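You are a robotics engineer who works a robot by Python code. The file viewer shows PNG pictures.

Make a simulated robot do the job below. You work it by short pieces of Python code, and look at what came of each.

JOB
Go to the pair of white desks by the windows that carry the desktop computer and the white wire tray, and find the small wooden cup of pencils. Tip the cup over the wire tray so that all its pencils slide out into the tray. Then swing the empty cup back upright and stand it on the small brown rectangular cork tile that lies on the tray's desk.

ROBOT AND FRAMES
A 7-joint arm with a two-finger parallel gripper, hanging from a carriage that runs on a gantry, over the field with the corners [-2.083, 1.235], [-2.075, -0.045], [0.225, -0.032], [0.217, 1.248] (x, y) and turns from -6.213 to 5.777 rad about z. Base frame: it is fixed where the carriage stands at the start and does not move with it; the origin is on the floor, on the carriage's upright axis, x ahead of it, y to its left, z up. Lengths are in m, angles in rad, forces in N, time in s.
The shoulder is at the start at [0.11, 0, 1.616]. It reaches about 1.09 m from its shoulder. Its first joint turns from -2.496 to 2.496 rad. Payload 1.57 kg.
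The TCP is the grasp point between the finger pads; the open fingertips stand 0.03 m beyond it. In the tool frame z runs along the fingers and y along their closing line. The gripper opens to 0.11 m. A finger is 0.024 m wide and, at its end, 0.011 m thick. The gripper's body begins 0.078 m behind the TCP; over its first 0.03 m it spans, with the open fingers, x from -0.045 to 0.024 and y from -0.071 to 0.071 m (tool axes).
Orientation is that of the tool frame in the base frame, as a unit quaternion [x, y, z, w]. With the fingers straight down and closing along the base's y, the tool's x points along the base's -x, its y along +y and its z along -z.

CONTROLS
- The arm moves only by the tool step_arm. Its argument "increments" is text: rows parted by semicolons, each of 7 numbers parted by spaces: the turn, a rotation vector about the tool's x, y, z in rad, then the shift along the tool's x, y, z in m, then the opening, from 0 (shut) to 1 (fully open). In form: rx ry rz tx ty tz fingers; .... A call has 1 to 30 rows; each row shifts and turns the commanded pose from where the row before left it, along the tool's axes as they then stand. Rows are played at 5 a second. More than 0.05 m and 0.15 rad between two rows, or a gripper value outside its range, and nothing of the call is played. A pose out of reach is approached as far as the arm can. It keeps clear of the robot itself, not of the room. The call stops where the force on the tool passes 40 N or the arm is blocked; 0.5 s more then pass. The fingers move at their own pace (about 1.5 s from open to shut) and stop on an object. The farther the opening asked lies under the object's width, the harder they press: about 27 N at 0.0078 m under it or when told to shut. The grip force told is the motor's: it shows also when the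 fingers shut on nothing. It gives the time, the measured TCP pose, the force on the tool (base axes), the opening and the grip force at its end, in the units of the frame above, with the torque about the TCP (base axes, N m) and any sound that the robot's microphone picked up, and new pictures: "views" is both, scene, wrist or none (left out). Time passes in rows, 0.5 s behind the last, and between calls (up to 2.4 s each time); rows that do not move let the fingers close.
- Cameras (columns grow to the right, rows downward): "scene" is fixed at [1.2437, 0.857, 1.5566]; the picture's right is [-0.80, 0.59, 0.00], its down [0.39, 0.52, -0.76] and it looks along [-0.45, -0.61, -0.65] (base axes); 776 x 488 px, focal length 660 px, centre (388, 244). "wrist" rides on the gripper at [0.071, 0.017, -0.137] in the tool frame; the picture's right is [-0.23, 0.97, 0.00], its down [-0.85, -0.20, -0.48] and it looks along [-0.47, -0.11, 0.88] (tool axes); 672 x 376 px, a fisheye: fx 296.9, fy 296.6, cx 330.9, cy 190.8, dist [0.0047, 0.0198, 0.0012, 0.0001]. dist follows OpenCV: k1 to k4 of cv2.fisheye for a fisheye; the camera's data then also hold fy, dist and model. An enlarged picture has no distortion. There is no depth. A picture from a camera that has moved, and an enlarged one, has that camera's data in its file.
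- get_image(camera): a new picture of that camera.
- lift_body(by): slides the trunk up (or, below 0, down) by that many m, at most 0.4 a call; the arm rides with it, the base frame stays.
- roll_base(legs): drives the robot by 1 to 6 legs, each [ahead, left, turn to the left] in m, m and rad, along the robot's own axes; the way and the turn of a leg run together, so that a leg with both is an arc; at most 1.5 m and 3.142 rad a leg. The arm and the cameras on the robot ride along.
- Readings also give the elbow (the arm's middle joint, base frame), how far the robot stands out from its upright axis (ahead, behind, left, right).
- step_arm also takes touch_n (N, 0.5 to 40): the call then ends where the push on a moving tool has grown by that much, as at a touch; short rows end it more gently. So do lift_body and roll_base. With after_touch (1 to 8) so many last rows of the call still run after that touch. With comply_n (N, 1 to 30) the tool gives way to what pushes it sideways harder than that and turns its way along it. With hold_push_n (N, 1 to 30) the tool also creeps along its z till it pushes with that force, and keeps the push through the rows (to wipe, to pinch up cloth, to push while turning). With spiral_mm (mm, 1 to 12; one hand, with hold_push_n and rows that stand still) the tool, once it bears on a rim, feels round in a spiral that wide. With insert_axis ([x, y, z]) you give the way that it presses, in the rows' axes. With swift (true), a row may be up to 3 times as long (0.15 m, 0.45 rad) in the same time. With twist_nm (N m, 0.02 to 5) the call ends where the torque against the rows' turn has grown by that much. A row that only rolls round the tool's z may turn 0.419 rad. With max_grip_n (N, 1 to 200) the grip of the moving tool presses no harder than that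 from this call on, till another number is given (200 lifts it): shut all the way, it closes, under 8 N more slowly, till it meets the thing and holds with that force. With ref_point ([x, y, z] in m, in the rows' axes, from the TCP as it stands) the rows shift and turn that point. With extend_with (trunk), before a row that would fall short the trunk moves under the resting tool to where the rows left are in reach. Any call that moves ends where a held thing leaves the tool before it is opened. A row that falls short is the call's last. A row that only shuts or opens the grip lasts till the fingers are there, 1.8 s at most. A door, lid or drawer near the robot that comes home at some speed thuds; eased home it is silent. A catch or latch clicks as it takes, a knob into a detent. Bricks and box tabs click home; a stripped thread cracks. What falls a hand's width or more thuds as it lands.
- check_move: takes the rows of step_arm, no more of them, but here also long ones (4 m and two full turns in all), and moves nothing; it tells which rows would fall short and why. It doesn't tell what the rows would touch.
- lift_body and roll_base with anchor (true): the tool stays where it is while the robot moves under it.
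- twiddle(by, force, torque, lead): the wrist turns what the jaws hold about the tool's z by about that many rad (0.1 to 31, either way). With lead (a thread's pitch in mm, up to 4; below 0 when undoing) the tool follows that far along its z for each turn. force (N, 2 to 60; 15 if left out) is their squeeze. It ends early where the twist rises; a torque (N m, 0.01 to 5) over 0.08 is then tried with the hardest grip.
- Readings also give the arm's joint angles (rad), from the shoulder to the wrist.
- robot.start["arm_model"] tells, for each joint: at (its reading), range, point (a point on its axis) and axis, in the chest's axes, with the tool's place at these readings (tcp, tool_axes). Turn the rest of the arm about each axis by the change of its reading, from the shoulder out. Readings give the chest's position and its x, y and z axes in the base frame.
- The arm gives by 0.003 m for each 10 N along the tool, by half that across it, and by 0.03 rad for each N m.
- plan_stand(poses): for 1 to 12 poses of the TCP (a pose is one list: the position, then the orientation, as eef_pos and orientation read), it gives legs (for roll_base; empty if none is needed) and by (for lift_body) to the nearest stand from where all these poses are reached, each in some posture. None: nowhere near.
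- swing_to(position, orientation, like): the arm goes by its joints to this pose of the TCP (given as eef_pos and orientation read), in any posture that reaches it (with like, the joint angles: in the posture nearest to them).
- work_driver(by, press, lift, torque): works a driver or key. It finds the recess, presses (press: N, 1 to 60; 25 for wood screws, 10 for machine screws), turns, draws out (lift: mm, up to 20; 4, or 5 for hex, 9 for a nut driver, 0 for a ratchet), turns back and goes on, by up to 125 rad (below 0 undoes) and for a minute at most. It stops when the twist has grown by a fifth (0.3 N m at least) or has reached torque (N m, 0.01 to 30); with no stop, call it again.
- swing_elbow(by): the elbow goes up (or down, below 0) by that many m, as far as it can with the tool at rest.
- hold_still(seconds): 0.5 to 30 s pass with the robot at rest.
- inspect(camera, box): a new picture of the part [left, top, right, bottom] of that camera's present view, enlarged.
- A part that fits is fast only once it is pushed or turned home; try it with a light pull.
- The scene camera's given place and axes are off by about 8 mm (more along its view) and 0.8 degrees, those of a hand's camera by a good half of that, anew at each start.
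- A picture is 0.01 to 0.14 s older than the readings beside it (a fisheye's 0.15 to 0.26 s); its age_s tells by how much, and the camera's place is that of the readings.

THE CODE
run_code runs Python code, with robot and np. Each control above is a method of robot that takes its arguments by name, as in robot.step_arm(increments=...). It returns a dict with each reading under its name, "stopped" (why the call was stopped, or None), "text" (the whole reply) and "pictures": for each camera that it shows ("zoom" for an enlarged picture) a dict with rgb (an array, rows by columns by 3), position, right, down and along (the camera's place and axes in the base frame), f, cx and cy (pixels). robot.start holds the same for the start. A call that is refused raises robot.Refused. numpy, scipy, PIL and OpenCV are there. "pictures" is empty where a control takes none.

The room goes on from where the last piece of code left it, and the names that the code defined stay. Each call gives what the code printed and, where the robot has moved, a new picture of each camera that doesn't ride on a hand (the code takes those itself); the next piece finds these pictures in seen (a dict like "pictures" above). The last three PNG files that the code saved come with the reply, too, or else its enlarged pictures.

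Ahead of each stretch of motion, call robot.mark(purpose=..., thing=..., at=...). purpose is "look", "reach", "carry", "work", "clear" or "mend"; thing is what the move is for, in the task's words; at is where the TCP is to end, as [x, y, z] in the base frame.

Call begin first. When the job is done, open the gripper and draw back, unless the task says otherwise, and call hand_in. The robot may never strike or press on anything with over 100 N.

Request:
begin()

```text
The code runs in /workdir/runs/start0.
clock: 0.0
eef_pos: [0.4474, 0.4798, 1.1187]
orientation: [0.0, 1.0, 0.001, -0.001]
force: [-0.3, -0.3, 0.4]
torque: [-0.01, 0.0, -0.02]
gripper_width: 0.1098
gripper_force: 0.0
joint angles: [-0.183, 0.302, -0.614, 0.218, -0.719, -0.686, 0.939]
elbow: [0.3196, 0.3084, 1.3567]
trunk travel left (down, up): [-0.469, 0.126]
robot x, y, heading: [-0.0006, -0.0012, 0.002]
stands out: [0.513, 0.14, 0.551, 0.1]
chest position: [-0.0006, -0.0, 1.5307]
chest axes: [[1.0, 0.0, 0.0], [0.0, 1.0, 0.0], [0.0, 0.0, 1.0]]
at 0 s; pictures: scene
```

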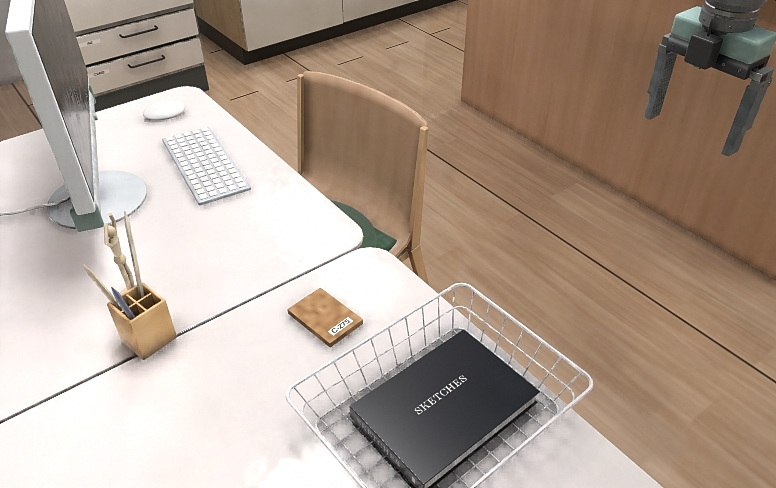

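```python
from PIL import Image
import json
print({k:v for k,v in robot.start.items() if k not in('pictures','text')})
p=robot.start['pictures']['scene']
print({k:v for k,v in p.items() if k!='rgb'})
r=robot.inspect(camera='scene',box=[60,195,220,375]); Image.fromarray(r['pictures']['zoom']['rgb']).save('a.png')
print({k:v for k,v in r['pictures']['zoom'].items() if k!='rgb'}); z1=r['pictures']['zoom']
r=robot.get_image(camera='wrist'); w=r['pictures']['wrist']; Image.fromarray(w['rgb']).save('b.png')
print({k:v for k,v in w.items() if k!='rgb'})
```

```text
{'stopped': None, 'clock': 0.0, 'eef_pos': [0.4474, 0.4798, 1.1187], 'orientation': [0.0, 1.0, 0.001, -0.001], 'force': [-0.3, -0.3, 0.4], 'torque': [-0.01, 0.0, -0.02], 'gripper_width': 0.1098, 'gripper_force': 0.0, 'joint angles': [-0.183, 0.302, -0.614, 0.218, -0.719, -0.686, 0.939], 'elbow': [0.3196, 0.3084, 1.3567], 'trunk travel left (down, up)': [-0.469, 0.126], 'robot x, y, heading': [-0.0006, -0.0012, 0.002], 'stands out': [0.513, 0.14, 0.551, 0.1], 'chest position': [-0.0006, -0.0, 1.5307], 'chest axes': [[1.0, 0.0, 0.0], [0.0, 1.0, 0.0], [0.0, 0.0, 1.0]], 'arm_model': {'at': [-0.18291, 0.30142, -0.61436, 0.21834, -0.71855, -0.68661, 0.93846], 'range': [[-2.46091, 2.46091], [-0.41888, 0.64577], [-0.62832, 0.62832], [-0.29671, 0.64577], [-2.86234, 2.86234], [-0.68068, 0.68068], [-3.00197, 3.00197]], 'point': [[0.11, 0.0, 0.085], [0.1654, 0.0102, -0.1159], [0.25, 0.0641, -0.189], [0.3206, 0.3065, -0.1747], [0.3546, 0.3529, -0.1441], [0.4476, 0.4798, -0.1796], [0.4475, 0.4798, -0.2396]], 'axis': [[0.0, 0.0, -1.0], [0.5456, -2.95, 0.0], [-1.2155, -0.2248, -1.5722], [3.1569, -0.7811, -2.329], [0.5225, 0.7117, 0.4695], [2.4195, -1.7737, -0.0039], [-0.0012, 0.0006, -1.0]], 'slides': [False, False, False, False, False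, False, False], 'tcp': [0.4473, 0.4799, -0.4126], 'tool_axes': [[-1.0, 0.0004, 0.0012], [0.0004, 1.0, 0.0006], [-0.0012, 0.0006, -1.0]]}}
{'position': array([1.2437, 0.857 , 1.5566]), 'right': array([-0.804 ,  0.5946,  0.    ]), 'down': array([ 0.3867,  0.5229, -0.7596]), 'along': array([-0.4516, -0.6107, -0.6504]), 'f': 660.5, 'cx': 388.0, 'cy': 244.0, 'age_s': 0.125}
{'position': array([1.2437, 0.857 , 1.5566]), 'right': array([-0.804 ,  0.5946,  0.    ]), 'down': array([ 0.3867,  0.5229, -0.7596]), 'along': array([-0.4516, -0.6107, -0.6504]), 'f': 1790.7, 'cx': 1051.9, 'cy': 132.8, 'age_s': 0.125}
{'position': array([0.3751, 0.4966, 1.2547]), 'right': array([ 2.271e-01,  9.739e-01, -8.000e-04]), 'down': array([ 0.8563, -0.1993,  0.4765]), 'along': array([ 0.4638, -0.1089, -0.8792]), 'f': 296.9, 'cx': 330.9, 'cy': 190.8, 'fy': 296.6, 'dist': array([0.0047, 0.0198, 0.0012, 0.0001]), 'model': 'fisheye', 'age_s': 0.228}
at 0 s; pictures: a.png, b.png
```

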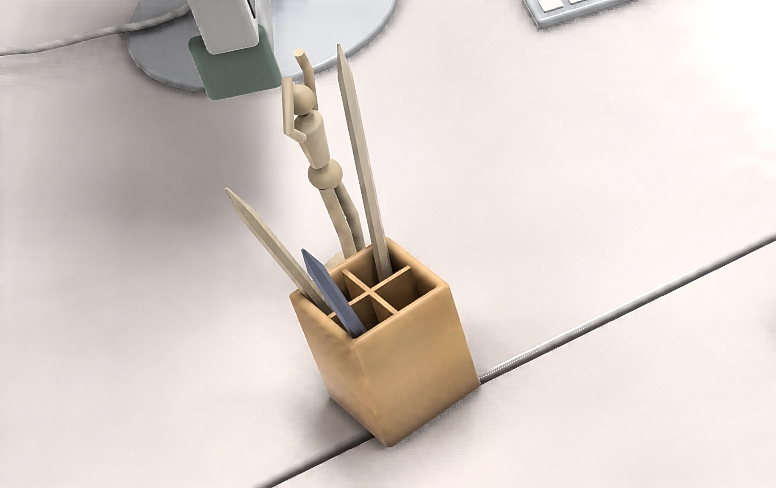

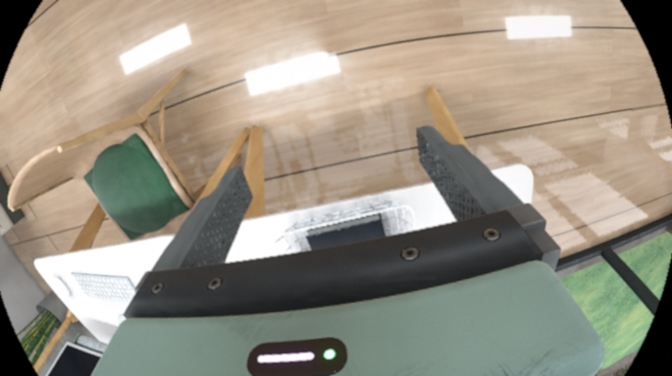

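```python
def zoom(cam,box,name):
    r=robot.inspect(camera=cam,box=box); z=r['pictures']['zoom']; Image.fromarray(z['rgb']).save(name)
    print(name,z['rgb'].shape,{k:(np.round(v,4).tolist() if isinstance(v,np.ndarray) else v) for k,v in z.items() if k!='rgb'}); return z
zc=zoom('scene',[75,270,215,365],'a.png')
zt=zoom('scene',[260,270,400,360],'b.png')
ztr=zoom('scene',[270,270,610,488],'c.png')
```

```text
a.png (488, 776, 3) {'position': [1.2437, 0.857, 1.5566], 'right': [-0.804, 0.5946, 0.0], 'down': [0.3867, 0.5229, -0.7596], 'along': [-0.4516, -0.6107, -0.6504], 'f': 3392.9, 'cx': 1636.3, 'cy': -133.6, 'age_s': 0.125}
b.png (488, 776, 3) {'position': [1.2437, 0.857, 1.5566], 'right': [-0.804, 0.5946, 0.0], 'down': [0.3867, 0.5229, -0.7596], 'along': [-0.4516, -0.6107, -0.6504], 'f': 3581.4, 'cx': 702.5, 'cy': -141.0, 'age_s': 0.125}
c.png (488, 776, 3) {'position': [1.2437, 0.857, 1.5566], 'right': [-0.804, 0.5946, 0.0], 'down': [0.3867, 0.5229, -0.7596], 'along': [-0.4516, -0.6107, -0.6504], 'f': 1478.5, 'cx': 271.6, 'cy': -58.2, 'age_s': 0.125}
at 0 s; pictures: a.png, b.png, c.png
```

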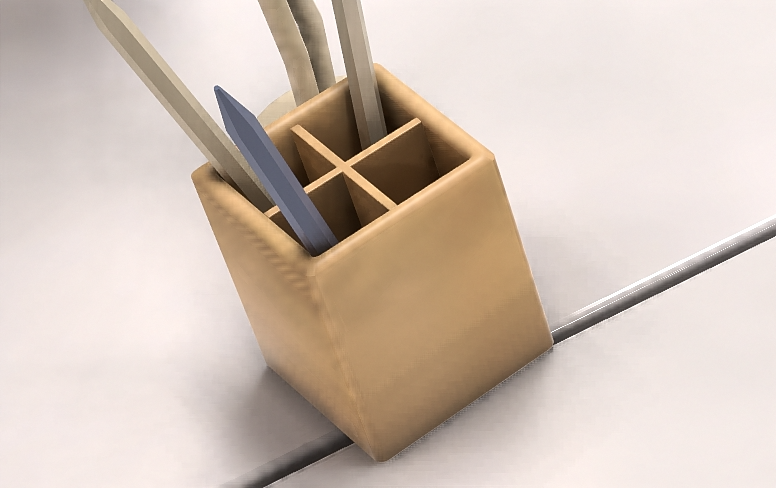

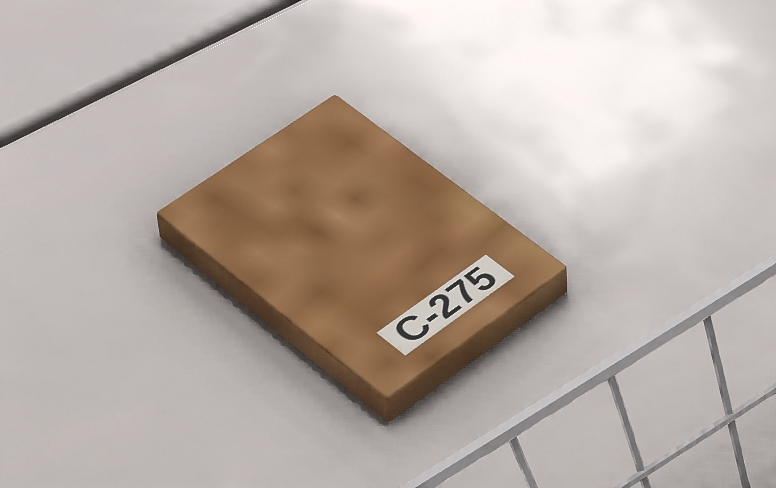

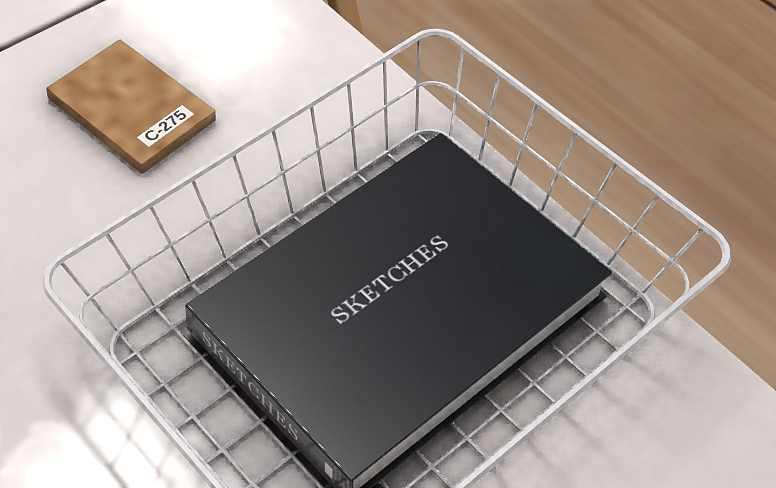

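```python
w0=w
zw1=zoom('wrist',[240,150,460,290],'a.png')
zw2=zoom('wrist',[20,210,200,340],'b.png')
zs2=zoom('scene',[120,70,420,270],'c.png')
```

```text
a.png (672, 672, 3) {'position': [0.3751, 0.4966, 1.2547], 'right': [0.2271, 0.9739, -0.0008], 'down': [0.8563, -0.1993, 0.4765], 'along': [0.4638, -0.1089, -0.8792], 'f': 828.7, 'cx': 272.0, 'cy': 243.1, 'age_s': 0.228}
b.png (672, 672, 3) {'position': [0.3751, 0.4966, 1.2547], 'right': [0.2271, 0.9739, -0.0008], 'down': [0.8563, -0.1993, 0.4765], 'along': [0.4638, -0.1089, -0.8792], 'f': 487.1, 'cx': 901.7, 'cy': 102.5, 'age_s': 0.228}
c.png (488, 776, 3) {'position': [1.2437, 0.857, 1.5566], 'right': [-0.804, 0.5946, 0.0], 'down': [0.3867, 0.5229, -0.7596], 'along': [-0.4516, -0.6107, -0.6504], 'f': 1611.6, 'cx': 675.9, 'cy': 424.6, 'age_s': 0.125}
at 0 s; pictures: a.png, b.png, c.png
```

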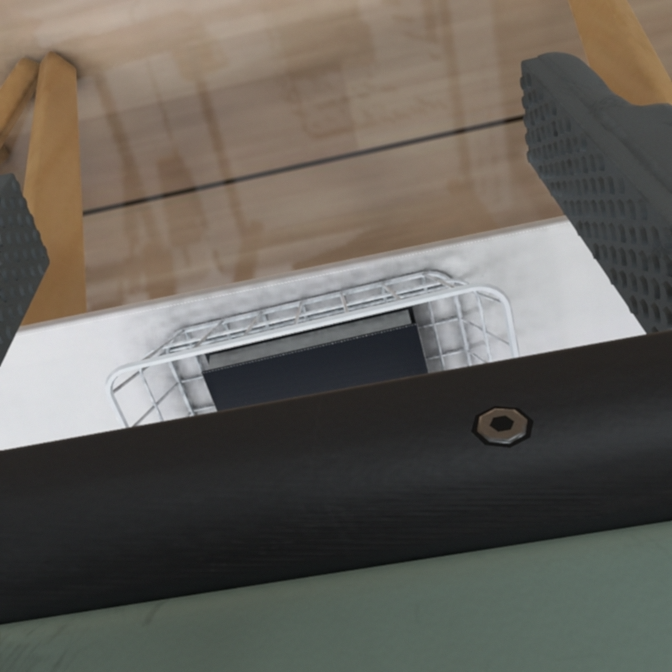

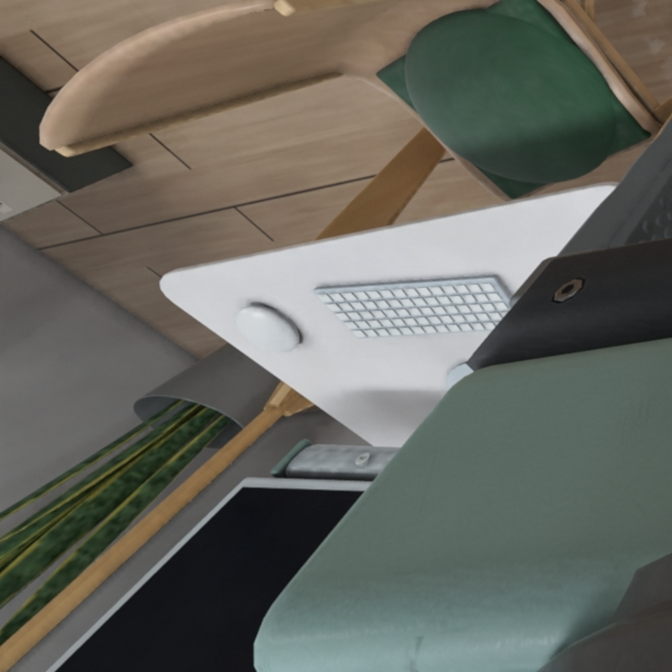

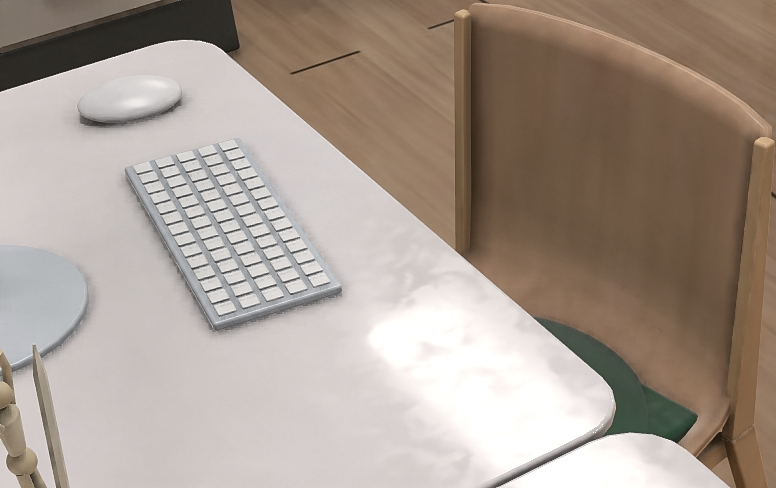

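```python
import cv2
def ray(p,u,v):
    if p.get('model')=='fisheye':
        K=np.array([[p['f'],0,p['cx']],[0,p['fy'],p['cy']],[0,0,1]])
        x,y=cv2.fisheye.undistortPoints(np.array([[[u,v]]],float),K,np.array(p['dist'],float))[0,0]
    else: x,y=(u-p['cx'])/p['f'],(v-p['cy'])/p['f']
    d=np.array(p['right'])*x+np.array(p['down'])*y+np.array(p['along']); return np.array(p['position']),d/np.linalg.norm(d)
def tri(*obs):
    A=np.zeros((3,3));b=np.zeros(3);R=[ray(*o) for o in obs]
    for o,d in R: M=np.eye(3)-np.outer(d,d);A+=M;b+=M@o
    X=np.linalg.solve(A,b); return X.round(4),[round(float(np.linalg.norm(np.cross(X-o,d))),4) for o,d in R]
def onz(p,u,v,z):
    o,d=ray(p,u,v); return (o+d*(z-o[2])/d[2]).round(4)
def proj(p,X):
    d=np.array(X)-p['position']; c=np.array([d@p['right'],d@p['down'],d@p['along']])
    if p.get('model')=='fisheye':
        r=np.hypot(c[0],c[1]); th=np.arctan2(r,c[2]); k=p['dist']; td=th*(1+k[0]*th**2+k[1]*th**4+k[2]*th**6+k[3]*th**8)
        return np.array([p['cx']+p['f']*td*c[0]/r,p['cy']+p['fy']*td*c[1]/r])
    return np.array([p['cx']+p['f']*c[0]/c[2],p['cy']+p['f']*c[1]/c[2]])
print('kb far front',tri((zs2,240,138),(zw2,314,290)))
print('kb near front',tri((zs2,341,287),(zw2,497,278)))
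print('kb far back',tri((zs2,125,168),(zw2,358,337)))
print('mouse',tri((zs2,131,98),(zw2,269,326)))
print('book corner -y',tri((ztr,441,134),(zw1,204,372)))
print('book corner +y',tri((ztr,612,271),(zw1,417,324)))
print('tray rim -y',tri((ztr,436,31),(zw1,113,377)))
print('tray rim +y',tri((ztr,727,252),(zw1,501,293)))
```

```text
kb far front (array([ 0.7621, -0.5174,  0.7371]), [0.0002, 0.0002])
kb near front (array([ 0.8013, -0.2273,  0.7396]), [0.0015, 0.0015])
kb far back (array([ 0.8734, -0.537 ,  0.7348]), [0.0007, 0.0007])
mouse (array([ 0.8175, -0.6582,  0.7359]), [0.0009, 0.0009])
book corner -y (array([0.7252, 0.3614, 0.7693]), [0.0027, 0.0027])
book corner +y (array([0.7164, 0.5182, 0.7726]), [0.003, 0.003])
tray rim -y (array([0.688 , 0.3101, 0.8083]), [0.0037, 0.0037])
tray rim +y (array([0.676 , 0.5696, 0.8145]), [0.0041, 0.0041])
at 0 s; pictures: none, as the robot has not moved
```

```python
S=robot.start['pictures']['scene']
for zd in (0.725,0.735):
    print('zd',zd)
    B=[onz(zc,*q,zd) for q in [(268,368),(381,463),(555,346)]]
    print('cup bottom',B,np.linalg.norm(B[0]-B[1]),np.linalg.norm(B[2]-B[1]))
    for h in (0.08,0.09,0.1):
        T=[onz(zc,*q,zd+h) for q in [(191,174),(314,264),(495,155),(378,62)]]
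        print(h,T)
    print('tile',[onz(zt,*q,zd+0.01) for q in [(157,212),(335,95),(567,266),(387,398)]],onz(zt,387,422,zd))
    print('desk edge',[onz(S,*q,zd) for q in [(200,90),(360,230),(395,255),(660,487)]],'seam',[onz(S,*q,zd) for q in [(0,423),(350,252)]])
print('rim',[onz(ztr,*q,0.811) for q in [(436,25),(735,252),(40,272),(470,487),(215,487)]])
print('book',[onz(ztr,*q,0.77) for q in [(441,134),(612,271),(186,304),(352,480)]])
print('monitor',[onz(S,*q,0.73) for q in [(146,187),(100,226),(50,205)]])
zf=zoom('scene',[75,200,175,310],'a.png')
zm=zoom('scene',[0,0,260,260],'b.png')
zg=zoom('scene',[600,0,776,170],'c.png')
```

```text
zd 0.725
cup bottom [array([1.1672, 0.014 , 0.725 ]), array([1.1523, 0.0734, 0.725 ]), array([1.0893, 0.06  , 0.725 ])] 0.06124026453241363 0.06440931609635381
0.08 [array([1.1663, 0.0037, 0.805 ]), array([1.1492, 0.063 , 0.805 ]), array([1.0879, 0.0516, 0.805 ]), array([ 1.1017, -0.0103,  0.805 ])]
0.09 [array([1.1673, 0.0151, 0.815 ]), array([1.1505, 0.0735, 0.815 ]), array([1.0899, 0.0623, 0.815 ]), array([1.1036, 0.0012, 0.815 ])]
0.1 [array([1.1684, 0.0264, 0.825 ]), array([1.1517, 0.0841, 0.825 ]), array([1.092, 0.073, 0.825]), array([1.1055, 0.0128, 0.825 ])]
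tile [array([0.914, 0.121, 0.735]), array([0.8407, 0.1095, 0.735 ]), array([0.823 , 0.2171, 0.735 ]), array([0.8971, 0.2291, 0.735 ])] [0.898  0.2295 0.725 ]
desk edge [array([ 0.6939, -0.7276,  0.725 ]), array([0.6856, 0.0088, 0.725 ]), array([0.6747, 0.1099, 0.725 ]), array([0.6709, 0.7019, 0.725 ])] seam [array([1.3656, 0.0623, 0.725 ]), array([0.7386, 0.0519, 0.725 ])]
zd 0.735
cup bottom [array([1.1681, 0.0241, 0.735 ]), array([1.1534, 0.0828, 0.735 ]), array([1.0911, 0.0695, 0.735 ])] 0.06051264330699824 0.06370384603773938
0.08 [array([1.1673, 0.0151, 0.815 ]), array([1.1505, 0.0735, 0.815 ]), array([1.0899, 0.0623, 0.815 ]), array([1.1036, 0.0012, 0.815 ])]
0.09 [array([1.1684, 0.0264, 0.825 ]), array([1.1517, 0.0841, 0.825 ]), array([1.092, 0.073, 0.825]), array([1.1055, 0.0128, 0.825 ])]
0.1 [array([1.1694, 0.0378, 0.835 ]), array([1.153 , 0.0947, 0.835 ]), array([1.0941, 0.0837, 0.835 ]), array([1.1074, 0.0243, 0.835 ])]
tile [array([0.918 , 0.1299, 0.745 ]), array([0.8456, 0.1186, 0.745 ]), array([0.8281, 0.2249, 0.745 ]), array([0.9014, 0.2368, 0.745 ])] [0.9022 0.237  0.735 ]
desk edge [array([ 0.7005, -0.7086,  0.735 ]), array([0.6923, 0.019 , 0.735 ]), array([0.6815, 0.1189, 0.735 ]), array([0.6778, 0.7037, 0.735 ])] seam [array([1.3641, 0.0718, 0.735 ]), array([0.7446, 0.0616, 0.735 ])]
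rim [array([0.6852, 0.3029, 0.811 ]), array([0.6706, 0.5673, 0.811 ]), array([1.0261, 0.3232, 0.811 ]), array([0.9096, 0.5861, 0.811 ]), array([1.0208, 0.5039, 0.811 ])]
book [array([0.7256, 0.3587, 0.77  ]), array([0.7152, 0.514 , 0.77  ]), array([0.9519, 0.3708, 0.77  ]), array([0.9428, 0.5277, 0.77  ])]
monitor [array([ 0.9746, -0.3778,  0.73  ]), array([ 1.0972, -0.3037,  0.73  ]), array([ 1.1577, -0.4341,  0.73  ])]
a.png (488, 776, 3) {'position': [1.2437, 0.857, 1.5566], 'right': [-0.804, 0.5946, 0.0], 'down': [0.3867, 0.5229, -0.7596], 'along': [-0.4516, -0.6107, -0.6504], 'f': 2930.2, 'cx': 1554.8, 'cy': 195.2, 'age_s': 0.125}
b.png (488, 776, 3) {'position': [1.2437, 0.857, 1.5566], 'right': [-0.804, 0.5946, 0.0], 'down': [0.3867, 0.5229, -0.7596], 'along': [-0.4516, -0.6107, -0.6504], 'f': 1239.7, 'cx': 728.2, 'cy': 458.0, 'age_s': 0.125}
c.png (488, 776, 3) {'position': [1.2437, 0.857, 1.5566], 'right': [-0.804, 0.5946, 0.0], 'down': [0.3867, 0.5229, -0.7596], 'along': [-0.4516, -0.6107, -0.6504], 'f': 1896.0, 'cx': -337.8, 'cy': 700.4, 'age_s': 0.125}
at 0 s; pictures: a.png, b.png, c.png
```

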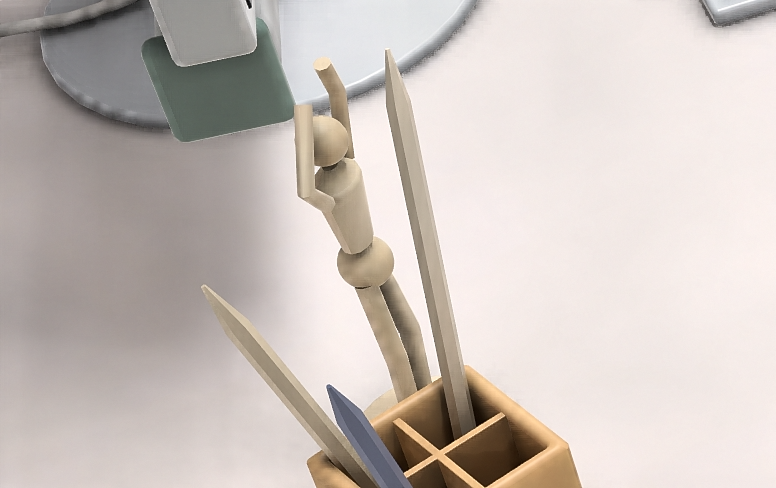

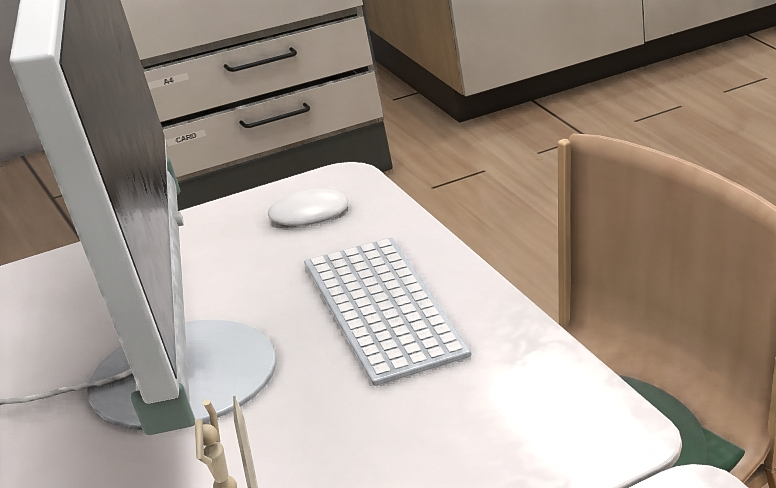

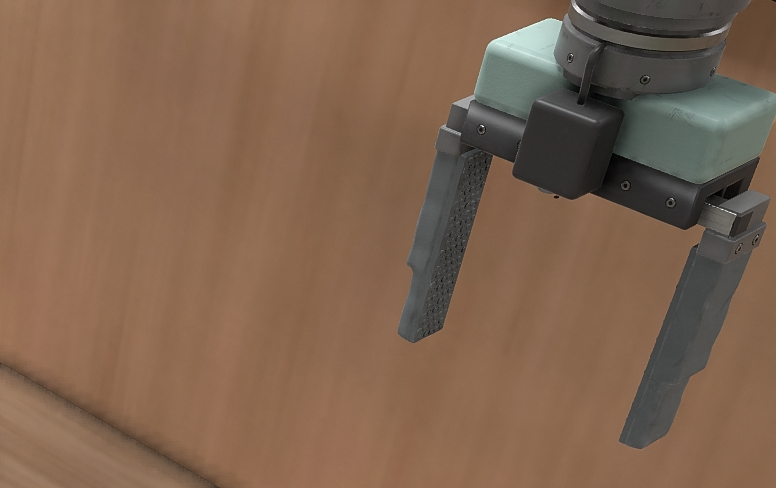

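```python
from scipy.spatial.transform import Rotation as Ro, Slerp
tcp=np.array(robot.start['eef_pos'])
for sy in (-1,1):
    print([proj(zg,tcp+[sx*0.012,sy*yy,-0.03]).round(0).tolist() for sx in(1,-1) for yy in (0.055,0.066)])
print('figure base',onz(zf,412,412,0.74),onz(zf,365,412,0.74))
print('chair',tri((zs2,463,12),(zw2,62,152)),tri((zs2,764,142),(zw2,283,6)))
AM=robot.start['arm_model']; q0=np.array(AM['at']); RG=np.array(AM['range']); PT=np.array(AM['point']); AX=np.array(AM['axis'])
def fk(q):
    R=np.eye(3);t=np.zeros(3);P=[];A=[]
    for i in range(7):
        p=R@PT[i]+t;a=R@AX[i];P.append(p);A.append(a)
        Ri=Ro.from_rotvec(a*(q[i]-q0[i])).as_matrix(); R=Ri@R; t=Ri@(t-p)+p
    X=R@np.array(AM['tcp'])+t; Rt=R@np.array(AM['tool_axes']).T
    P=np.array(P);A=np.array(A)
    J=np.vstack([np.cross(A,X-P).T,A.T])
    return X,Rt,J,P
GR=np.linalg.norm(AX,axis=1); print(GR)
print(fk(np.zeros(7))[3].round(3),fk(np.zeros(7))[0].round(3),(fk(np.zeros(7))[2][3:]/GR).T.round(2))
def Rz(a): return Ro.from_rotvec([0,0,a]).as_matrix()
def side(psi,al):
    h=np.array([np.cos(psi),np.sin(psi),0]);k=np.array([0,0,1.])
    z=np.cos(al)*h-np.sin(al)*k; x=np.sin(al)*h+np.cos(al)*k
    return np.column_stack([x,np.cross(z,x),z])
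d2r=np.pi/180
def pose(X,R): return list(map(float,X))+list(map(float,Ro.from_matrix(R).as_quat()))
Rg=side(13*d2r,22*d2r)
print(robot.plan_stand(poses=[pose([1.128,0.042,0.785],Rg),pose([0.87,0.17,0.795],Rg)])['text'])
```

```text
[[430.0, 343.0], [411.0, 334.0], [460.0, 328.0], [441.0, 319.0]]
[[635.0, 442.0], [658.0, 453.0], [665.0, 425.0], [688.0, 436.0]]
figure base [ 1.1172 -0.0721  0.74  ] [ 1.1321 -0.0831  0.74  ]
chair (array([ 0.4697, -0.5767,  0.7624]), [0.0001, 0.0001]) (array([ 0.378 , -0.1713,  0.7601]), [0.0021, 0.0021])
[1.         3.00002989 1.99994703 4.00004698 0.99997669 3.00000119
 1.0000009 ]
[[ 0.11   0.     0.085]
 [ 0.166 -0.    -0.116]
 [ 0.166  0.038 -0.234]
 [ 0.248  0.037 -0.474]
 [ 0.248  0.038 -0.539]
 [ 0.143  0.037 -0.661]
 [ 0.143  0.037 -0.721]] [ 0.143  0.037 -0.894] [[ 0.  0. -1.]
 [-0. -1.  0.]
 [-1.  0. -0.]
 [-0. -1.  0.]
 [ 0. -0. -1.]
 [ 0. -1.  0.]
 [ 0. -0. -1.]]
legs: [[0.2244, -0.0009, 0.0]]
by: -0.4
at 0 s; pictures: scene
```

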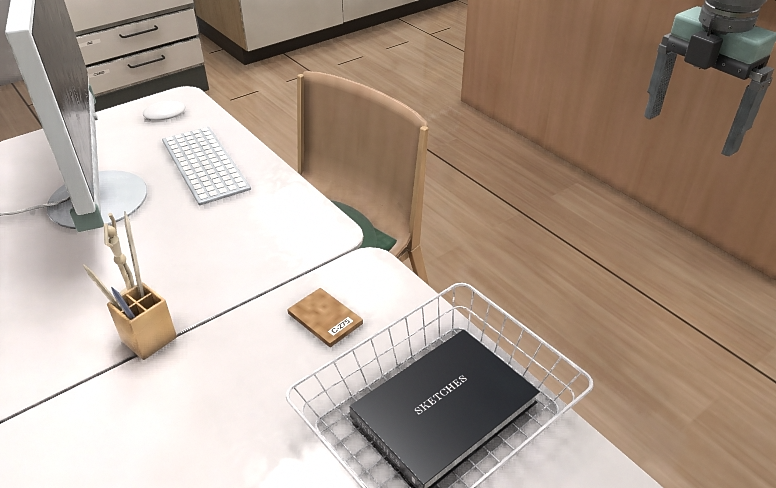

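```python
def ik_track(q,X,R,it=60):
    q=q.copy()
    for _ in range(it):
        x,r,J,P=fk(q); e=np.r_[X-x,Ro.from_matrix(R@r.T).as_rotvec()]
        if np.linalg.norm(e)<1e-5:break
        Jn=J/GR; W=np.diag([1,1,1,.3,.3,.3]); A=W@Jn
        dq=A.T@np.linalg.solve(A@A.T+1e-4*np.eye(6),W@e)/GR
        q=np.clip(q+dq,RG[:,0],RG[:,1])
    return q,np.linalg.norm(e[:3]),np.linalg.norm(e[3:])
def cur(r): return np.array(r['eef_pos']),Ro.from_quat(r['orientation']).as_matrix()
def rows_from(X,R,path):
    out=[]
    for (X1,R1,g) in path:
        rv=Ro.from_matrix(R.T@R1).as_rotvec(); t=R.T@(np.array(X1)-X)
        out.append(np.r_[rv,t,g]); X,R=np.array(X1),R1
    out=np.array(out)
    print('rows',len(out),'max turn',np.linalg.norm(out[:,:3],axis=1).max().round(3),'max shift',np.linalg.norm(out[:,3:6],axis=1).max().round(4))
    return '; '.join(' '.join('%.5f'%v for v in o) for o in out)
def ease(n,a=0.25,b=0.25):
    t=(np.arange(n)+0.5)/n; v=np.minimum(1,np.minimum(t/a if a else 1,(1-t)/b if b else 1)*np.ones(n)); s=np.cumsum(v); return s/s[-1]
def line(X0,R0,X1,R1,n,g,**k):
    sl=Slerp([0,1],Ro.from_matrix([R0,R1])); return [(np.array(X0)+(np.array(X1)-X0)*s,sl(min(s,1)).as_matrix(),g) for s in ease(n,**k)]
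def under(psi,al): return side(psi,al)@np.diag([-1,-1,1.])
X0,R0=cur(robot.start)
for name,Rg in (('under',under(13*d2r,25*d2r)),('top',side(13*d2r,25*d2r))):
    ch=np.array([0.22,0,1.5307]); q=q0.copy(); print(name)
    pth=line(X0+[0.22,0,0],R0,[0.97,0.012,1.18],Rg,26,1)
    for i,(X,R,g) in enumerate(pth):
        q,e1,e2=ik_track(q,X-ch,R)
        if i%5==0: print(X.round(3),(q*GR).round(2),round(e1,4),round(e2,3),(fk(q)[3][3]+ch).round(3))
    print(robot.check_move(increments=rows_from(X0+[0.22,0,0],R0,pth))['text'])
    ch[2]-=0.35
    for i,(X,R,g) in enumerate(line(np.array([0.97,0.012,0.83]),Rg,[1.118,0.046,0.785],Rg,6,1)):
        q,e1,e2=ik_track(q,X-ch,R)
        print(X.round(3),(q*GR).round(2),round(e1,4),round(e2,3),(fk(q)[3][3]+ch).round(3))
for z in (0.8,0.85,0.9): print('monitor low corner if z',z,onz(S,85,213,z))
```

```text
under
[0.669 0.478 1.119] [-0.16  0.91 -1.25  0.84 -0.72 -2.04  0.95] 0.0 0.0 [0.544 0.302 1.36 ]
[0.71  0.413 1.127] [-0.31  0.7  -1.26  1.48 -1.26 -2.04  0.36] 0.0157 0.047 [0.481 0.326 1.32 ]
[0.788 0.294 1.143] [-0.29  0.64 -1.26  2.04 -1.43 -1.86 -0.29] 0.0 0.0 [0.482 0.322 1.31 ]
[0.865 0.174 1.159] [-0.05  0.57 -1.26  2.43 -1.17 -1.76 -0.86] 0.0 0.0 [0.544 0.277 1.296]
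[0.94  0.058 1.174] [ 0.36  0.34 -1.23  2.45 -0.58 -1.78 -1.13] 0.0 0.0 [0.609 0.177 1.255]
[0.97  0.012 1.18 ] [ 0.56  0.25 -1.2   2.32 -0.31 -1.74 -1.17] 0.0 0.0 [0.626 0.124 1.237]
rows 26 max turn 0.059 max shift 0.0287
would fall short: row 3 (row 3: joint 3, 6 at its end (1 is at the shoulder); short by 0.009 m and 0.017 rad; another posture of the arm reaches the last pose; with extend_with the robot looks for a place from which the rows are in reach)
[0.981 0.014 0.827] [ 0.57  0.26 -1.19  2.25 -0.3  -1.69 -1.15] 0.0 0.0 [0.628 0.119 0.886]
[1.012 0.022 0.817] [ 0.61  0.28 -1.16  2.05 -0.26 -1.54 -1.07] 0.0 0.0 [0.636 0.101 0.882]
[1.044 0.029 0.808] [ 0.64  0.34 -1.11  1.82 -0.23 -1.39 -0.97] 0.0 0.0 [0.648 0.077 0.88 ]
[1.076 0.036 0.798] [ 0.67  0.44 -1.03  1.55 -0.19 -1.21 -0.84] 0.0 0.0 [0.664 0.047 0.882]
[1.107 0.044 0.788] [ 0.65  0.62 -0.89  1.23 -0.11 -1.01 -0.66] 0.0 0.0 [0.687 0.011 0.893]
[1.118 0.046 0.785] [ 0.61  0.7  -0.8   1.13 -0.06 -0.93 -0.59] 0.0 0.0 [ 0.698 -0.001  0.9  ]
top
[0.669 0.478 1.119] [-0.15  0.9  -1.26  0.84 -0.72 -2.04  0.96] 0.0002 0.0 [0.544 0.301 1.359]
[0.71  0.413 1.127] [-0.19  0.64 -1.26  1.63 -1.11 -2.04  0.62] 0.0523 0.153 [0.512 0.305 1.309]
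[0.788 0.294 1.143] [ 0.02  0.55 -1.26  2.26 -1.11 -2.04  0.59] 0.0906 0.296 [0.562 0.26  1.293]
[0.865 0.174 1.159] [ 0.31  0.37 -1.26  2.5  -0.73 -2.04  0.99] 0.0723 0.254 [0.602 0.193 1.264]
[0.94  0.058 1.174] [ 0.51  0.22 -1.26  2.4  -0.34 -1.91  1.67] 0.0 0.0 [0.616 0.143 1.245]
[0.97  0.012 1.18 ] [ 0.57  0.24 -1.26  2.31 -0.34 -1.72  1.93] 0.0 0.0 [0.625 0.125 1.247]
rows 26 max turn 0.151 max shift 0.0287
would fall short: row 3, 4 (row 3: joint 3, 6 at its end (1 is at the shoulder); short by 0.012 m and 0.052 rad; another posture of the arm reaches the last pose; with extend_with the robot looks for a place from which the rows are in reach)
[0.981 0.014 0.827] [ 0.58  0.24 -1.24  2.24 -0.33 -1.67  1.95] 0.0 0.0 [0.627 0.12  0.895]
[1.012 0.022 0.817] [ 0.62  0.27 -1.2   2.03 -0.29 -1.52  2.04] 0.0 0.0 [0.636 0.102 0.889]
[1.044 0.029 0.808] [ 0.66  0.32 -1.15  1.79 -0.25 -1.37  2.14] 0.0 0.0 [0.647 0.077 0.886]
[1.076 0.036 0.798] [ 0.69  0.43 -1.07  1.53 -0.21 -1.2   2.29] 0.0 0.0 [0.663 0.046 0.886]
[1.107 0.044 0.788] [ 0.66  0.62 -0.91  1.21 -0.12 -0.99  2.48] 0.0 0.0 [0.687 0.009 0.896]
[1.118 0.046 0.785] [ 0.62  0.7  -0.82  1.11 -0.07 -0.92  2.55] 0.0 0.0 [ 0.698 -0.002  0.902]
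monitor low corner if z 0.8 [ 1.1195 -0.2605  0.8   ]
monitor low corner if z 0.85 [ 1.1277 -0.1867  0.85  ]
monitor low corner if z 0.9 [ 1.1359 -0.1128  0.9   ]
at 0 s; pictures: scene
```

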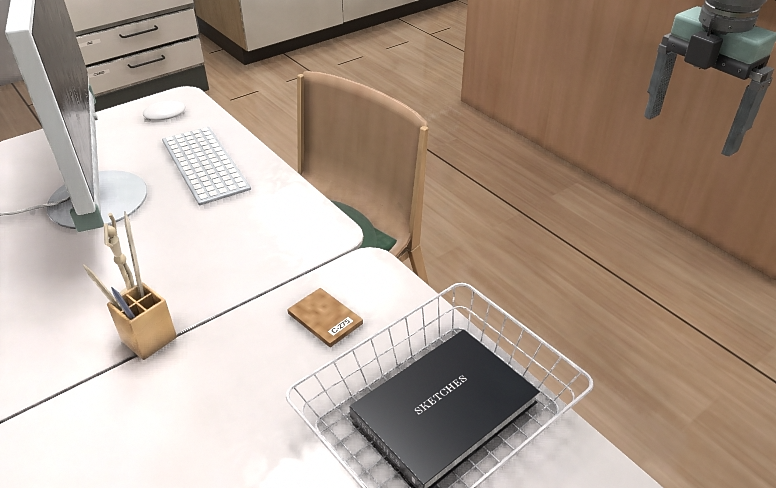

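```python
AL=22*d2r
def ptg(psi,th,ga): return side(psi,th)@Rz(-ga)   # mouth rolls to the left
def pourR(beta,th,az,al=None):
    al=AL if al is None else al
    cg=(-np.sin(beta)-np.sin(al)*np.sin(th))/(np.cos(al)*np.cos(th)); ga=np.arccos(np.clip(cg,-1,1))
    uh=-np.sin(al)*np.cos(th)+np.cos(al)*np.sin(th)*np.cos(ga); us=np.cos(al)*np.sin(ga)
    psi=az-np.arctan2(us,uh); return ptg(psi,th,ga),psi,ga
Rg=side(13*d2r,AL); ut=Rg.T@[0,0,1]
def show(q,ch,X,e1,e2):
    P=fk(q)[3]+ch; print(np.round(X,3),(q*GR).round(2),round(e1,4),round(e2,3),'elb',P[3].round(2),'wr',P[5].round(2))
for seed in ([0.57,0.24,-1.1,2.3,-0.34,-1.72,1.93],[0.3,0.2,-0.6,2.3,-0.1,-1.4,2.5]):
    print('seed')
    ch=np.array([0.22,0,1.5307]); X=np.array([0.975,0.013,1.18])
    q,e1,e2=ik_track(np.array(seed)/GR,X-ch,Rg); show(q,ch,X,e1,e2); qpre=q.copy()
    print([fk(q0+(q-q0)*s)[0].round(2).tolist() for s in np.linspace(0,1,6)])
    ch[2]-=0.35; X=X-[0,0,.35]
    for X,R,g in line(X,Rg,[1.118,0.046,0.785],Rg,6,1): q,e1,e2=ik_track(q,X-ch,R)
    show(q,ch,X,e1,e2)
    ch[2]+=0.12; X=X+[0,0,.12]
    keys=[([0.97,0.42,0.91],pourR(-30*d2r,20*d2r,183*d2r)[0])]+[(np.array([0.77,0.44,0.77])+[L*np.cos(b*d2r),0.01,max(0.11,L*np.sin(b*d2r))],pourR(b*d2r,t*d2r,183*d2r)[0]) for b,t,L in[(0,20,.19),(20,18,.2),(35,14,.2),(55,8,.2),(55,8,.27)]]+[([0.9,0.35,0.93],side(25*d2r,AL)),([0.87,0.175,0.86],side(9*d2r,AL)),([0.865,0.175,0.795],side(9*d2r,AL)),([0.77,0.16,0.86],side(9*d2r,AL))]
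    for X1,R1 in keys:
        for X,R,g in line(X,R,X1,R1,12,1): q,e1,e2=ik_track(q,X-ch,R)
        show(q,ch,X,e1,e2); print('   u',(R@ut).round(2))
```

```text
seed
[0.975 0.013 1.18 ] [ 0.58  0.21 -1.18  2.29 -0.21 -1.69  1.97] 0.0 0.0 elb [0.62 0.12 1.23] wr [ 0.76 -0.04  1.27]
[[0.45, 0.48, -0.41], [0.52, 0.47, -0.41], [0.61, 0.42, -0.4], [0.7, 0.33, -0.38], [0.76, 0.18, -0.36], [0.75, 0.01, -0.35]]
[1.118 0.046 0.785] [ 0.63  0.67 -0.8   1.12  0.   -0.87  2.48] 0.0 0.0 elb [ 0.69 -0.    0.89] wr [ 0.91 -0.    0.87]
[0.97 0.42 0.91] [ 0.28  1.15 -0.57  0.12  0.91 -1.08  0.24] 0.0778 0.198 elb [0.74 0.05 1.13] wr [0.88 0.2  1.04]
   u [-0.86 -0.05  0.5 ]
[0.96 0.45 0.88] [-0.21  0.94 -0.    0.52  1.18 -1.06 -0.1 ] 0.0636 0.164 elb [0.71 0.12 1.04] wr [0.86 0.25 0.98]
   u [-1.   -0.05 -0.  ]
[0.958 0.45  0.88 ] [-0.22  0.9   0.01  0.32  1.47 -0.8  -0.73] 0.0013 0.002 elb [0.7  0.12 1.03] wr [0.85 0.26 0.95]
   u [-0.94 -0.05 -0.34]
[0.934 0.45  0.885] [-0.63  0.69  0.52  0.71  1.68 -0.69 -0.66] 0.0 0.0 elb [0.64 0.13 0.99] wr [0.8  0.27 0.94]
   u [-0.82 -0.04 -0.57]
[0.885 0.45  0.934] [-1.36  0.45  1.23  0.58  1.84 -0.18 -0.51] 0.0 0.0 elb [0.56 0.17 1.04] wr [0.69 0.32 0.97]
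   u [-0.57 -0.03 -0.82]
[0.925 0.45  0.991] [-1.28  0.66  1.21  0.51  1.75 -0.33 -0.61] 0.0 0.0 elb [0.58 0.18 1.08] wr [0.73 0.32 1.02]
   u [-0.57 -0.03 -0.82]
[0.9  0.35 0.93] [-1.48  1.05  1.25 -1.03  2.75 -0.97  0.64] 0.0 0.0 elb [0.54 0.25 1.16] wr [0.7  0.26 1.02]
   u [-0.  0.  1.]
[0.87  0.175 0.86 ] [-2.23 -0.39  1.26 -1.11  2.81 -0.86  2.29] 0.0063 0.01 elb [0.45 0.16 0.98] wr [0.66 0.14 0.94]
   u [-0. -0.  1.]
[0.865 0.175 0.795] [-2.38 -0.54  1.05 -0.92  2.86 -0.65  2.53] 0.0 0.0 elb [0.45 0.13 0.94] wr [0.65 0.14 0.88]
   u [-0. -0.  1.]
[0.77 0.16 0.86] [-2.46  0.46  1.26 -1.19  2.86 -2.04  1.14] 0.5724 1.744 elb [0.28 0.28 1.05] wr [0.44 0.34 0.92]
   u [-0. -0.  1.]
seed
[0.975 0.013 1.18 ] [ 0.44  0.33 -0.64  2.38  0.11 -1.77  2.45] 0.0 0.0 elb [0.62 0.06 1.15] wr [ 0.76 -0.04  1.27]
[[0.45, 0.48, -0.41], [0.54, 0.46, -0.43], [0.64, 0.39, -0.42], [0.72, 0.29, -0.41], [0.77, 0.15, -0.39], [0.75, 0.01, -0.35]]
[1.118 0.046 0.785] [ 0.45  0.69 -0.54  1.31  0.14 -0.99  2.57] 0.0 0.0 elb [0.69 0.   0.87] wr [ 0.91 -0.    0.87]
[0.97 0.42 0.91] [-0.68  1.    0.83  0.74  1.68 -1.42  0.52] 0.0534 0.097 elb [0.68 0.1  1.1 ] wr [0.86 0.21 1.13]
   u [-0.86 -0.05  0.5 ]
[0.96 0.45 0.88] [-0.08  0.94 -0.14  0.42  1.17 -0.99 -0.23] 0.0617 0.167 elb [0.71 0.1  1.04] wr [0.87 0.24 0.97]
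   u [-1.   -0.05 -0.  ]
[0.958 0.45  0.88 ] [-0.22  0.9   0.01  0.32  1.47 -0.8  -0.73] 0.0013 0.002 elb [0.7  0.12 1.03] wr [0.85 0.26 0.95]
   u [-0.94 -0.05 -0.34]
[0.934 0.45  0.885] [-0.63  0.69  0.52  0.71  1.68 -0.69 -0.66] 0.0 0.0 elb [0.64 0.13 0.99] wr [0.8  0.27 0.94]
   u [-0.82 -0.04 -0.57]
[0.885 0.45  0.934] [-1.36  0.45  1.23  0.58  1.84 -0.18 -0.51] 0.0 0.0 elb [0.56 0.17 1.04] wr [0.69 0.32 0.97]
   u [-0.57 -0.03 -0.82]
[0.925 0.45  0.991] [-1.28  0.66  1.21  0.51  1.75 -0.33 -0.61] 0.0 0.0 elb [0.58 0.18 1.08] wr [0.73 0.32 1.02]
   u [-0.57 -0.03 -0.82]
[0.9  0.35 0.93] [-1.48  1.05  1.25 -1.03  2.75 -0.97  0.64] 0.0 0.0 elb [0.54 0.25 1.16] wr [0.7  0.26 1.02]
   u [-0.  0.  1.]
[0.87  0.175 0.86 ] [-2.23 -0.39  1.26 -1.11  2.81 -0.86  2.29] 0.0063 0.01 elb [0.45 0.16 0.98] wr [0.66 0.14 0.94]
   u [-0. -0.  1.]
[0.865 0.175 0.795] [-2.38 -0.54  1.05 -0.92  2.86 -0.65  2.53] 0.0 0.0 elb [0.45 0.13 0.94] wr [0.65 0.14 0.88]
   u [-0. -0.  1.]
[0.77 0.16 0.86] [-2.46  0.46  1.26 -1.19  2.86 -2.04  1.14] 0.5724 1.744 elb [0.28 0.28 1.05] wr [0.44 0.34 0.92]
   u [-0. -0.  1.]
at 0 s; pictures: none, as the robot has not moved
```

```python
for by,hd,dz,up in ((0.12,0,-0.38,0.12),(0.15,0,-0.39,0.13)):
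    print('stand',by,dz)
    ch=np.array([0.222,by,1.5307]); X=np.array([0.985,0.015,0.83-dz])
    q,e1,e2=ik_track(np.array([0.7,0.24,-1.0,2.3,-0.2,-1.72,2.0])/GR,X-ch,Rg); show(q,ch,X,e1,e2); qpre=q.copy()
    print([fk(q0+(q-q0)*s)[0].round(2).tolist() for s in np.linspace(0,1,6)])
    ch[2]+=dz; X=X+[0,0,dz]
    for X,R,g in line(X,Rg,[1.118,0.046,0.785],Rg,6,1): q,e1,e2=ik_track(q,X-ch,R)
    show(q,ch,X,e1,e2)
    ch[2]+=up; X=X+[0,0,up]
    az=178*d2r
    keys=[([0.98,0.40,0.90],pourR(-25*d2r,22*d2r,az-15*d2r)[0])]+[(np.array([0.77,0.44,0.77])+[L*np.cos(b*d2r),0.0,max(0.11,L*np.sin(b*d2r))],pourR(b*d2r,t*d2r,az)[0]) for b,t,L in[(0,22,.19),(20,19,.2),(35,15,.2),(55,8,.2),(55,8,.27)]]+[([0.9,0.35,0.93],side(25*d2r,AL)),([0.87,0.175,0.86],side(9*d2r,AL)),([0.865,0.175,0.795],side(9*d2r,AL)),([0.79,0.16,0.85],side(9*d2r,AL))]
    for X1,R1 in keys:
        for X,R,g in line(X,R,X1,R1,12,1): q,e1,e2=ik_track(q,X-ch,R)
        show(q,ch,X,e1,e2); P=fk(q)[3]; print('   d',np.linalg.norm(P[5]-P[1]).round(3))
```

```text
stand 0.12 -0.38
[0.985 0.015 1.21 ] [ 0.85  0.33 -1.1   2.17 -0.08 -1.87  2.04] 0.0 0.0 elb [0.66 0.13 1.23] wr [ 0.77 -0.03  1.3 ]
[[0.45, 0.48, -0.41], [0.54, 0.44, -0.41], [0.64, 0.37, -0.39], [0.73, 0.24, -0.37], [0.78, 0.08, -0.35], [0.76, -0.1, -0.32]]
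[1.118 0.046 0.785] [ 0.82  0.75 -0.75  1.08  0.23 -1.01  2.35] 0.0 0.0 elb [0.69 0.02 0.88] wr [ 0.91 -0.    0.87]
[0.98 0.4  0.9 ] [ 0.44  0.47 -0.83  1.53  0.35 -1.61  0.8 ] 0.0 0.0 elb [0.66 0.2  0.94] wr [0.87 0.22 0.99]
   d 0.525
[0.96 0.44 0.88] [ 0.36  0.52 -0.7   1.43  0.49 -1.56  0.28] 0.0 0.0 elb [0.66 0.2  0.93] wr [0.87 0.25 0.97]
   d 0.537
[0.958 0.44  0.88 ] [ 0.25  0.42 -0.63  1.69  0.48 -1.5   0.02] 0.0 0.0 elb [0.63 0.23 0.9 ] wr [0.83 0.26 0.96]
   d 0.511
[0.934 0.44  0.885] [ 0.13  0.29 -0.57  1.97  0.46 -1.44 -0.15] 0.0 0.0 elb [0.58 0.26 0.87] wr [0.78 0.28 0.95]
   d 0.473
[0.885 0.44  0.934] [-0.22  0.22 -0.54  2.44  0.06 -1.32 -0.24] 0.0 0.0 elb [0.5  0.32 0.86] wr [0.68 0.33 0.97]
   d 0.402
[0.925 0.44  0.991] [-0.19  0.4  -0.58  2.39 -0.02 -1.44 -0.21] 0.0 0.0 elb [0.55 0.34 0.89] wr [0.72 0.33 1.02]
   d 0.411
[0.9  0.35 0.93] [ 0.06  0.22 -1.26  2.52 -0.39 -1.64  1.96] 0.0 0.0 elb [0.53 0.37 0.98] wr [0.7  0.26 1.02]
   d 0.373
[0.87  0.175 0.86 ] [ 0.43 -0.18 -1.26  2.58 -0.06 -1.67  1.72] 0.0224 0.061 elb [0.53 0.32 0.95] wr [0.67 0.15 0.94]
   d 0.357
[0.865 0.175 0.795] [ 0.61 -0.4  -1.1   2.39  0.22 -1.51  1.64] 0.0 0.0 elb [0.51 0.3  0.91] wr [0.65 0.14 0.88]
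   d 0.39
[0.79 0.16 0.85] [ 0.48 -0.48 -1.26  2.58  0.18 -1.94  1.6 ] 0.1263 0.373 elb [0.49 0.34 0.95] wr [0.61 0.17 0.9 ]
   d 0.349
stand 0.15 -0.39
[0.985 0.015 1.22 ] [ 0.92  0.36 -1.11  2.12 -0.06 -1.9   2.04] 0.0 0.0 elb [0.66 0.13 1.23] wr [ 0.77 -0.03  1.31]
[[0.45, 0.48, -0.41], [0.55, 0.44, -0.41], [0.65, 0.35, -0.39], [0.74, 0.22, -0.37], [0.78, 0.05, -0.34], [0.76, -0.13, -0.31]]
[1.118 0.046 0.785] [ 0.85  0.82 -0.69  1.01  0.31 -1.01  2.33] 0.0 0.0 elb [0.69 0.02 0.88] wr [ 0.91 -0.    0.87]
[0.98 0.4  0.9 ] [ 0.52  0.44 -0.87  1.55  0.33 -1.68  0.76] 0.0 0.0 elb [0.66 0.22 0.94] wr [0.87 0.22 0.99]
   d 0.522
[0.96 0.44 0.88] [ 0.43  0.48 -0.74  1.47  0.47 -1.64  0.24] 0.0 0.0 elb [0.66 0.22 0.93] wr [0.87 0.25 0.97]
   d 0.531
[0.958 0.44  0.88 ] [ 0.32  0.38 -0.67  1.72  0.48 -1.58 -0.03] 0.0 0.0 elb [0.62 0.25 0.9 ] wr [0.83 0.26 0.96]
   d 0.505
[0.934 0.44  0.885] [ 0.21  0.25 -0.6   2.01  0.49 -1.52 -0.2 ] 0.0 0.0 elb [0.58 0.27 0.87] wr [0.78 0.28 0.95]
   d 0.466
[0.885 0.44  0.934] [-0.13  0.17 -0.56  2.49  0.15 -1.39 -0.3 ] 0.0 0.0 elb [0.5  0.34 0.85] wr [0.68 0.33 0.97]
   d 0.39
[0.925 0.44  0.991] [-0.11  0.37 -0.61  2.45  0.04 -1.51 -0.26] 0.0 0.0 elb [0.56 0.35 0.89] wr [0.72 0.33 1.02]
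   d 0.399
[0.9  0.35 0.93] [ 0.13  0.2  -1.26  2.57 -0.36 -1.73  1.91] 0.0 0.0 elb [0.54 0.39 0.98] wr [0.7  0.26 1.02]
   d 0.364
[0.87  0.175 0.86 ] [ 0.53 -0.19 -1.26  2.58 -0.05 -1.75  1.68] 0.0218 0.06 elb [0.55 0.33 0.95] wr [0.67 0.15 0.94]
   d 0.357
[0.865 0.175 0.795] [ 0.71 -0.41 -1.12  2.39  0.22 -1.6   1.58] 0.0 0.0 elb [0.53 0.31 0.92] wr [0.65 0.14 0.88]
   d 0.39
[0.79 0.16 0.85] [ 0.6  -0.47 -1.26  2.58  0.18 -2.04  1.57] 0.1156 0.359 elb [0.52 0.34 0.95] wr [0.62 0.16 0.91]
   d 0.349
at 0 s; pictures: none, as the robot has not moved
```

```python
X=np.array([0.975-0.222,0.012-0.10,1.19])
q,e1,e2=ik_track(np.array([0.75,0.28,-1.0,2.2,-0.1,-1.8,2.05])/GR,X-[0,0,1.5307],Rg); print((q*GR).round(2),e1,e2)
def grab(name,cam='wrist'):
    w=robot.get_image(camera=cam)['pictures'][cam]; Image.fromarray(w['rgb']).resize((w['rgb'].shape[1]*2,w['rgb'].shape[0]*2),Image.LANCZOS).save(name); return w
robot.mark(purpose='reach',thing='small wooden cup of pencils',at=[1.118,0.046,0.785])
r=robot.swing_to(position=X.tolist(),orientation=Ro.from_matrix(Rg).as_quat().tolist(),like=q.tolist()); print(r['text'])
w1=grab('a.png')
```

```text
[ 0.8   0.27 -1.05  2.24 -0.03 -1.86  2.04] 1.0286963407478804e-07 1.780925646308401e-07
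clock: 2.7
eef_pos: [0.7525, -0.0873, 1.1907]
orientation: [0.823, 0.093, 0.556, -0.063]
force: [-0.6, -0.6, 0.5]
torque: [-0.03, 0.02, -0.01]
gripper_width: 0.1098
gripper_force: 0.1
joint angles: [0.66, 0.059, -0.536, 0.503, -0.07, -0.492, 2.018]
elbow: [0.3703, 0.0172, 1.2341]
trunk travel left (down, up): [-0.469, 0.126]
robot x, y, heading: [-0.0006, -0.0012, 0.002]
stands out: [0.799, 0.14, 0.143, 0.2]
chest position: [-0.0006, 0.0001, 1.5306]
chest axes: [[1.0, 0.0001, 0.0], [-0.0001, 1.0, 0.0001], [0.0, -0.0001, 1.0]]
at 3 s; pictures: scene, a.png
```

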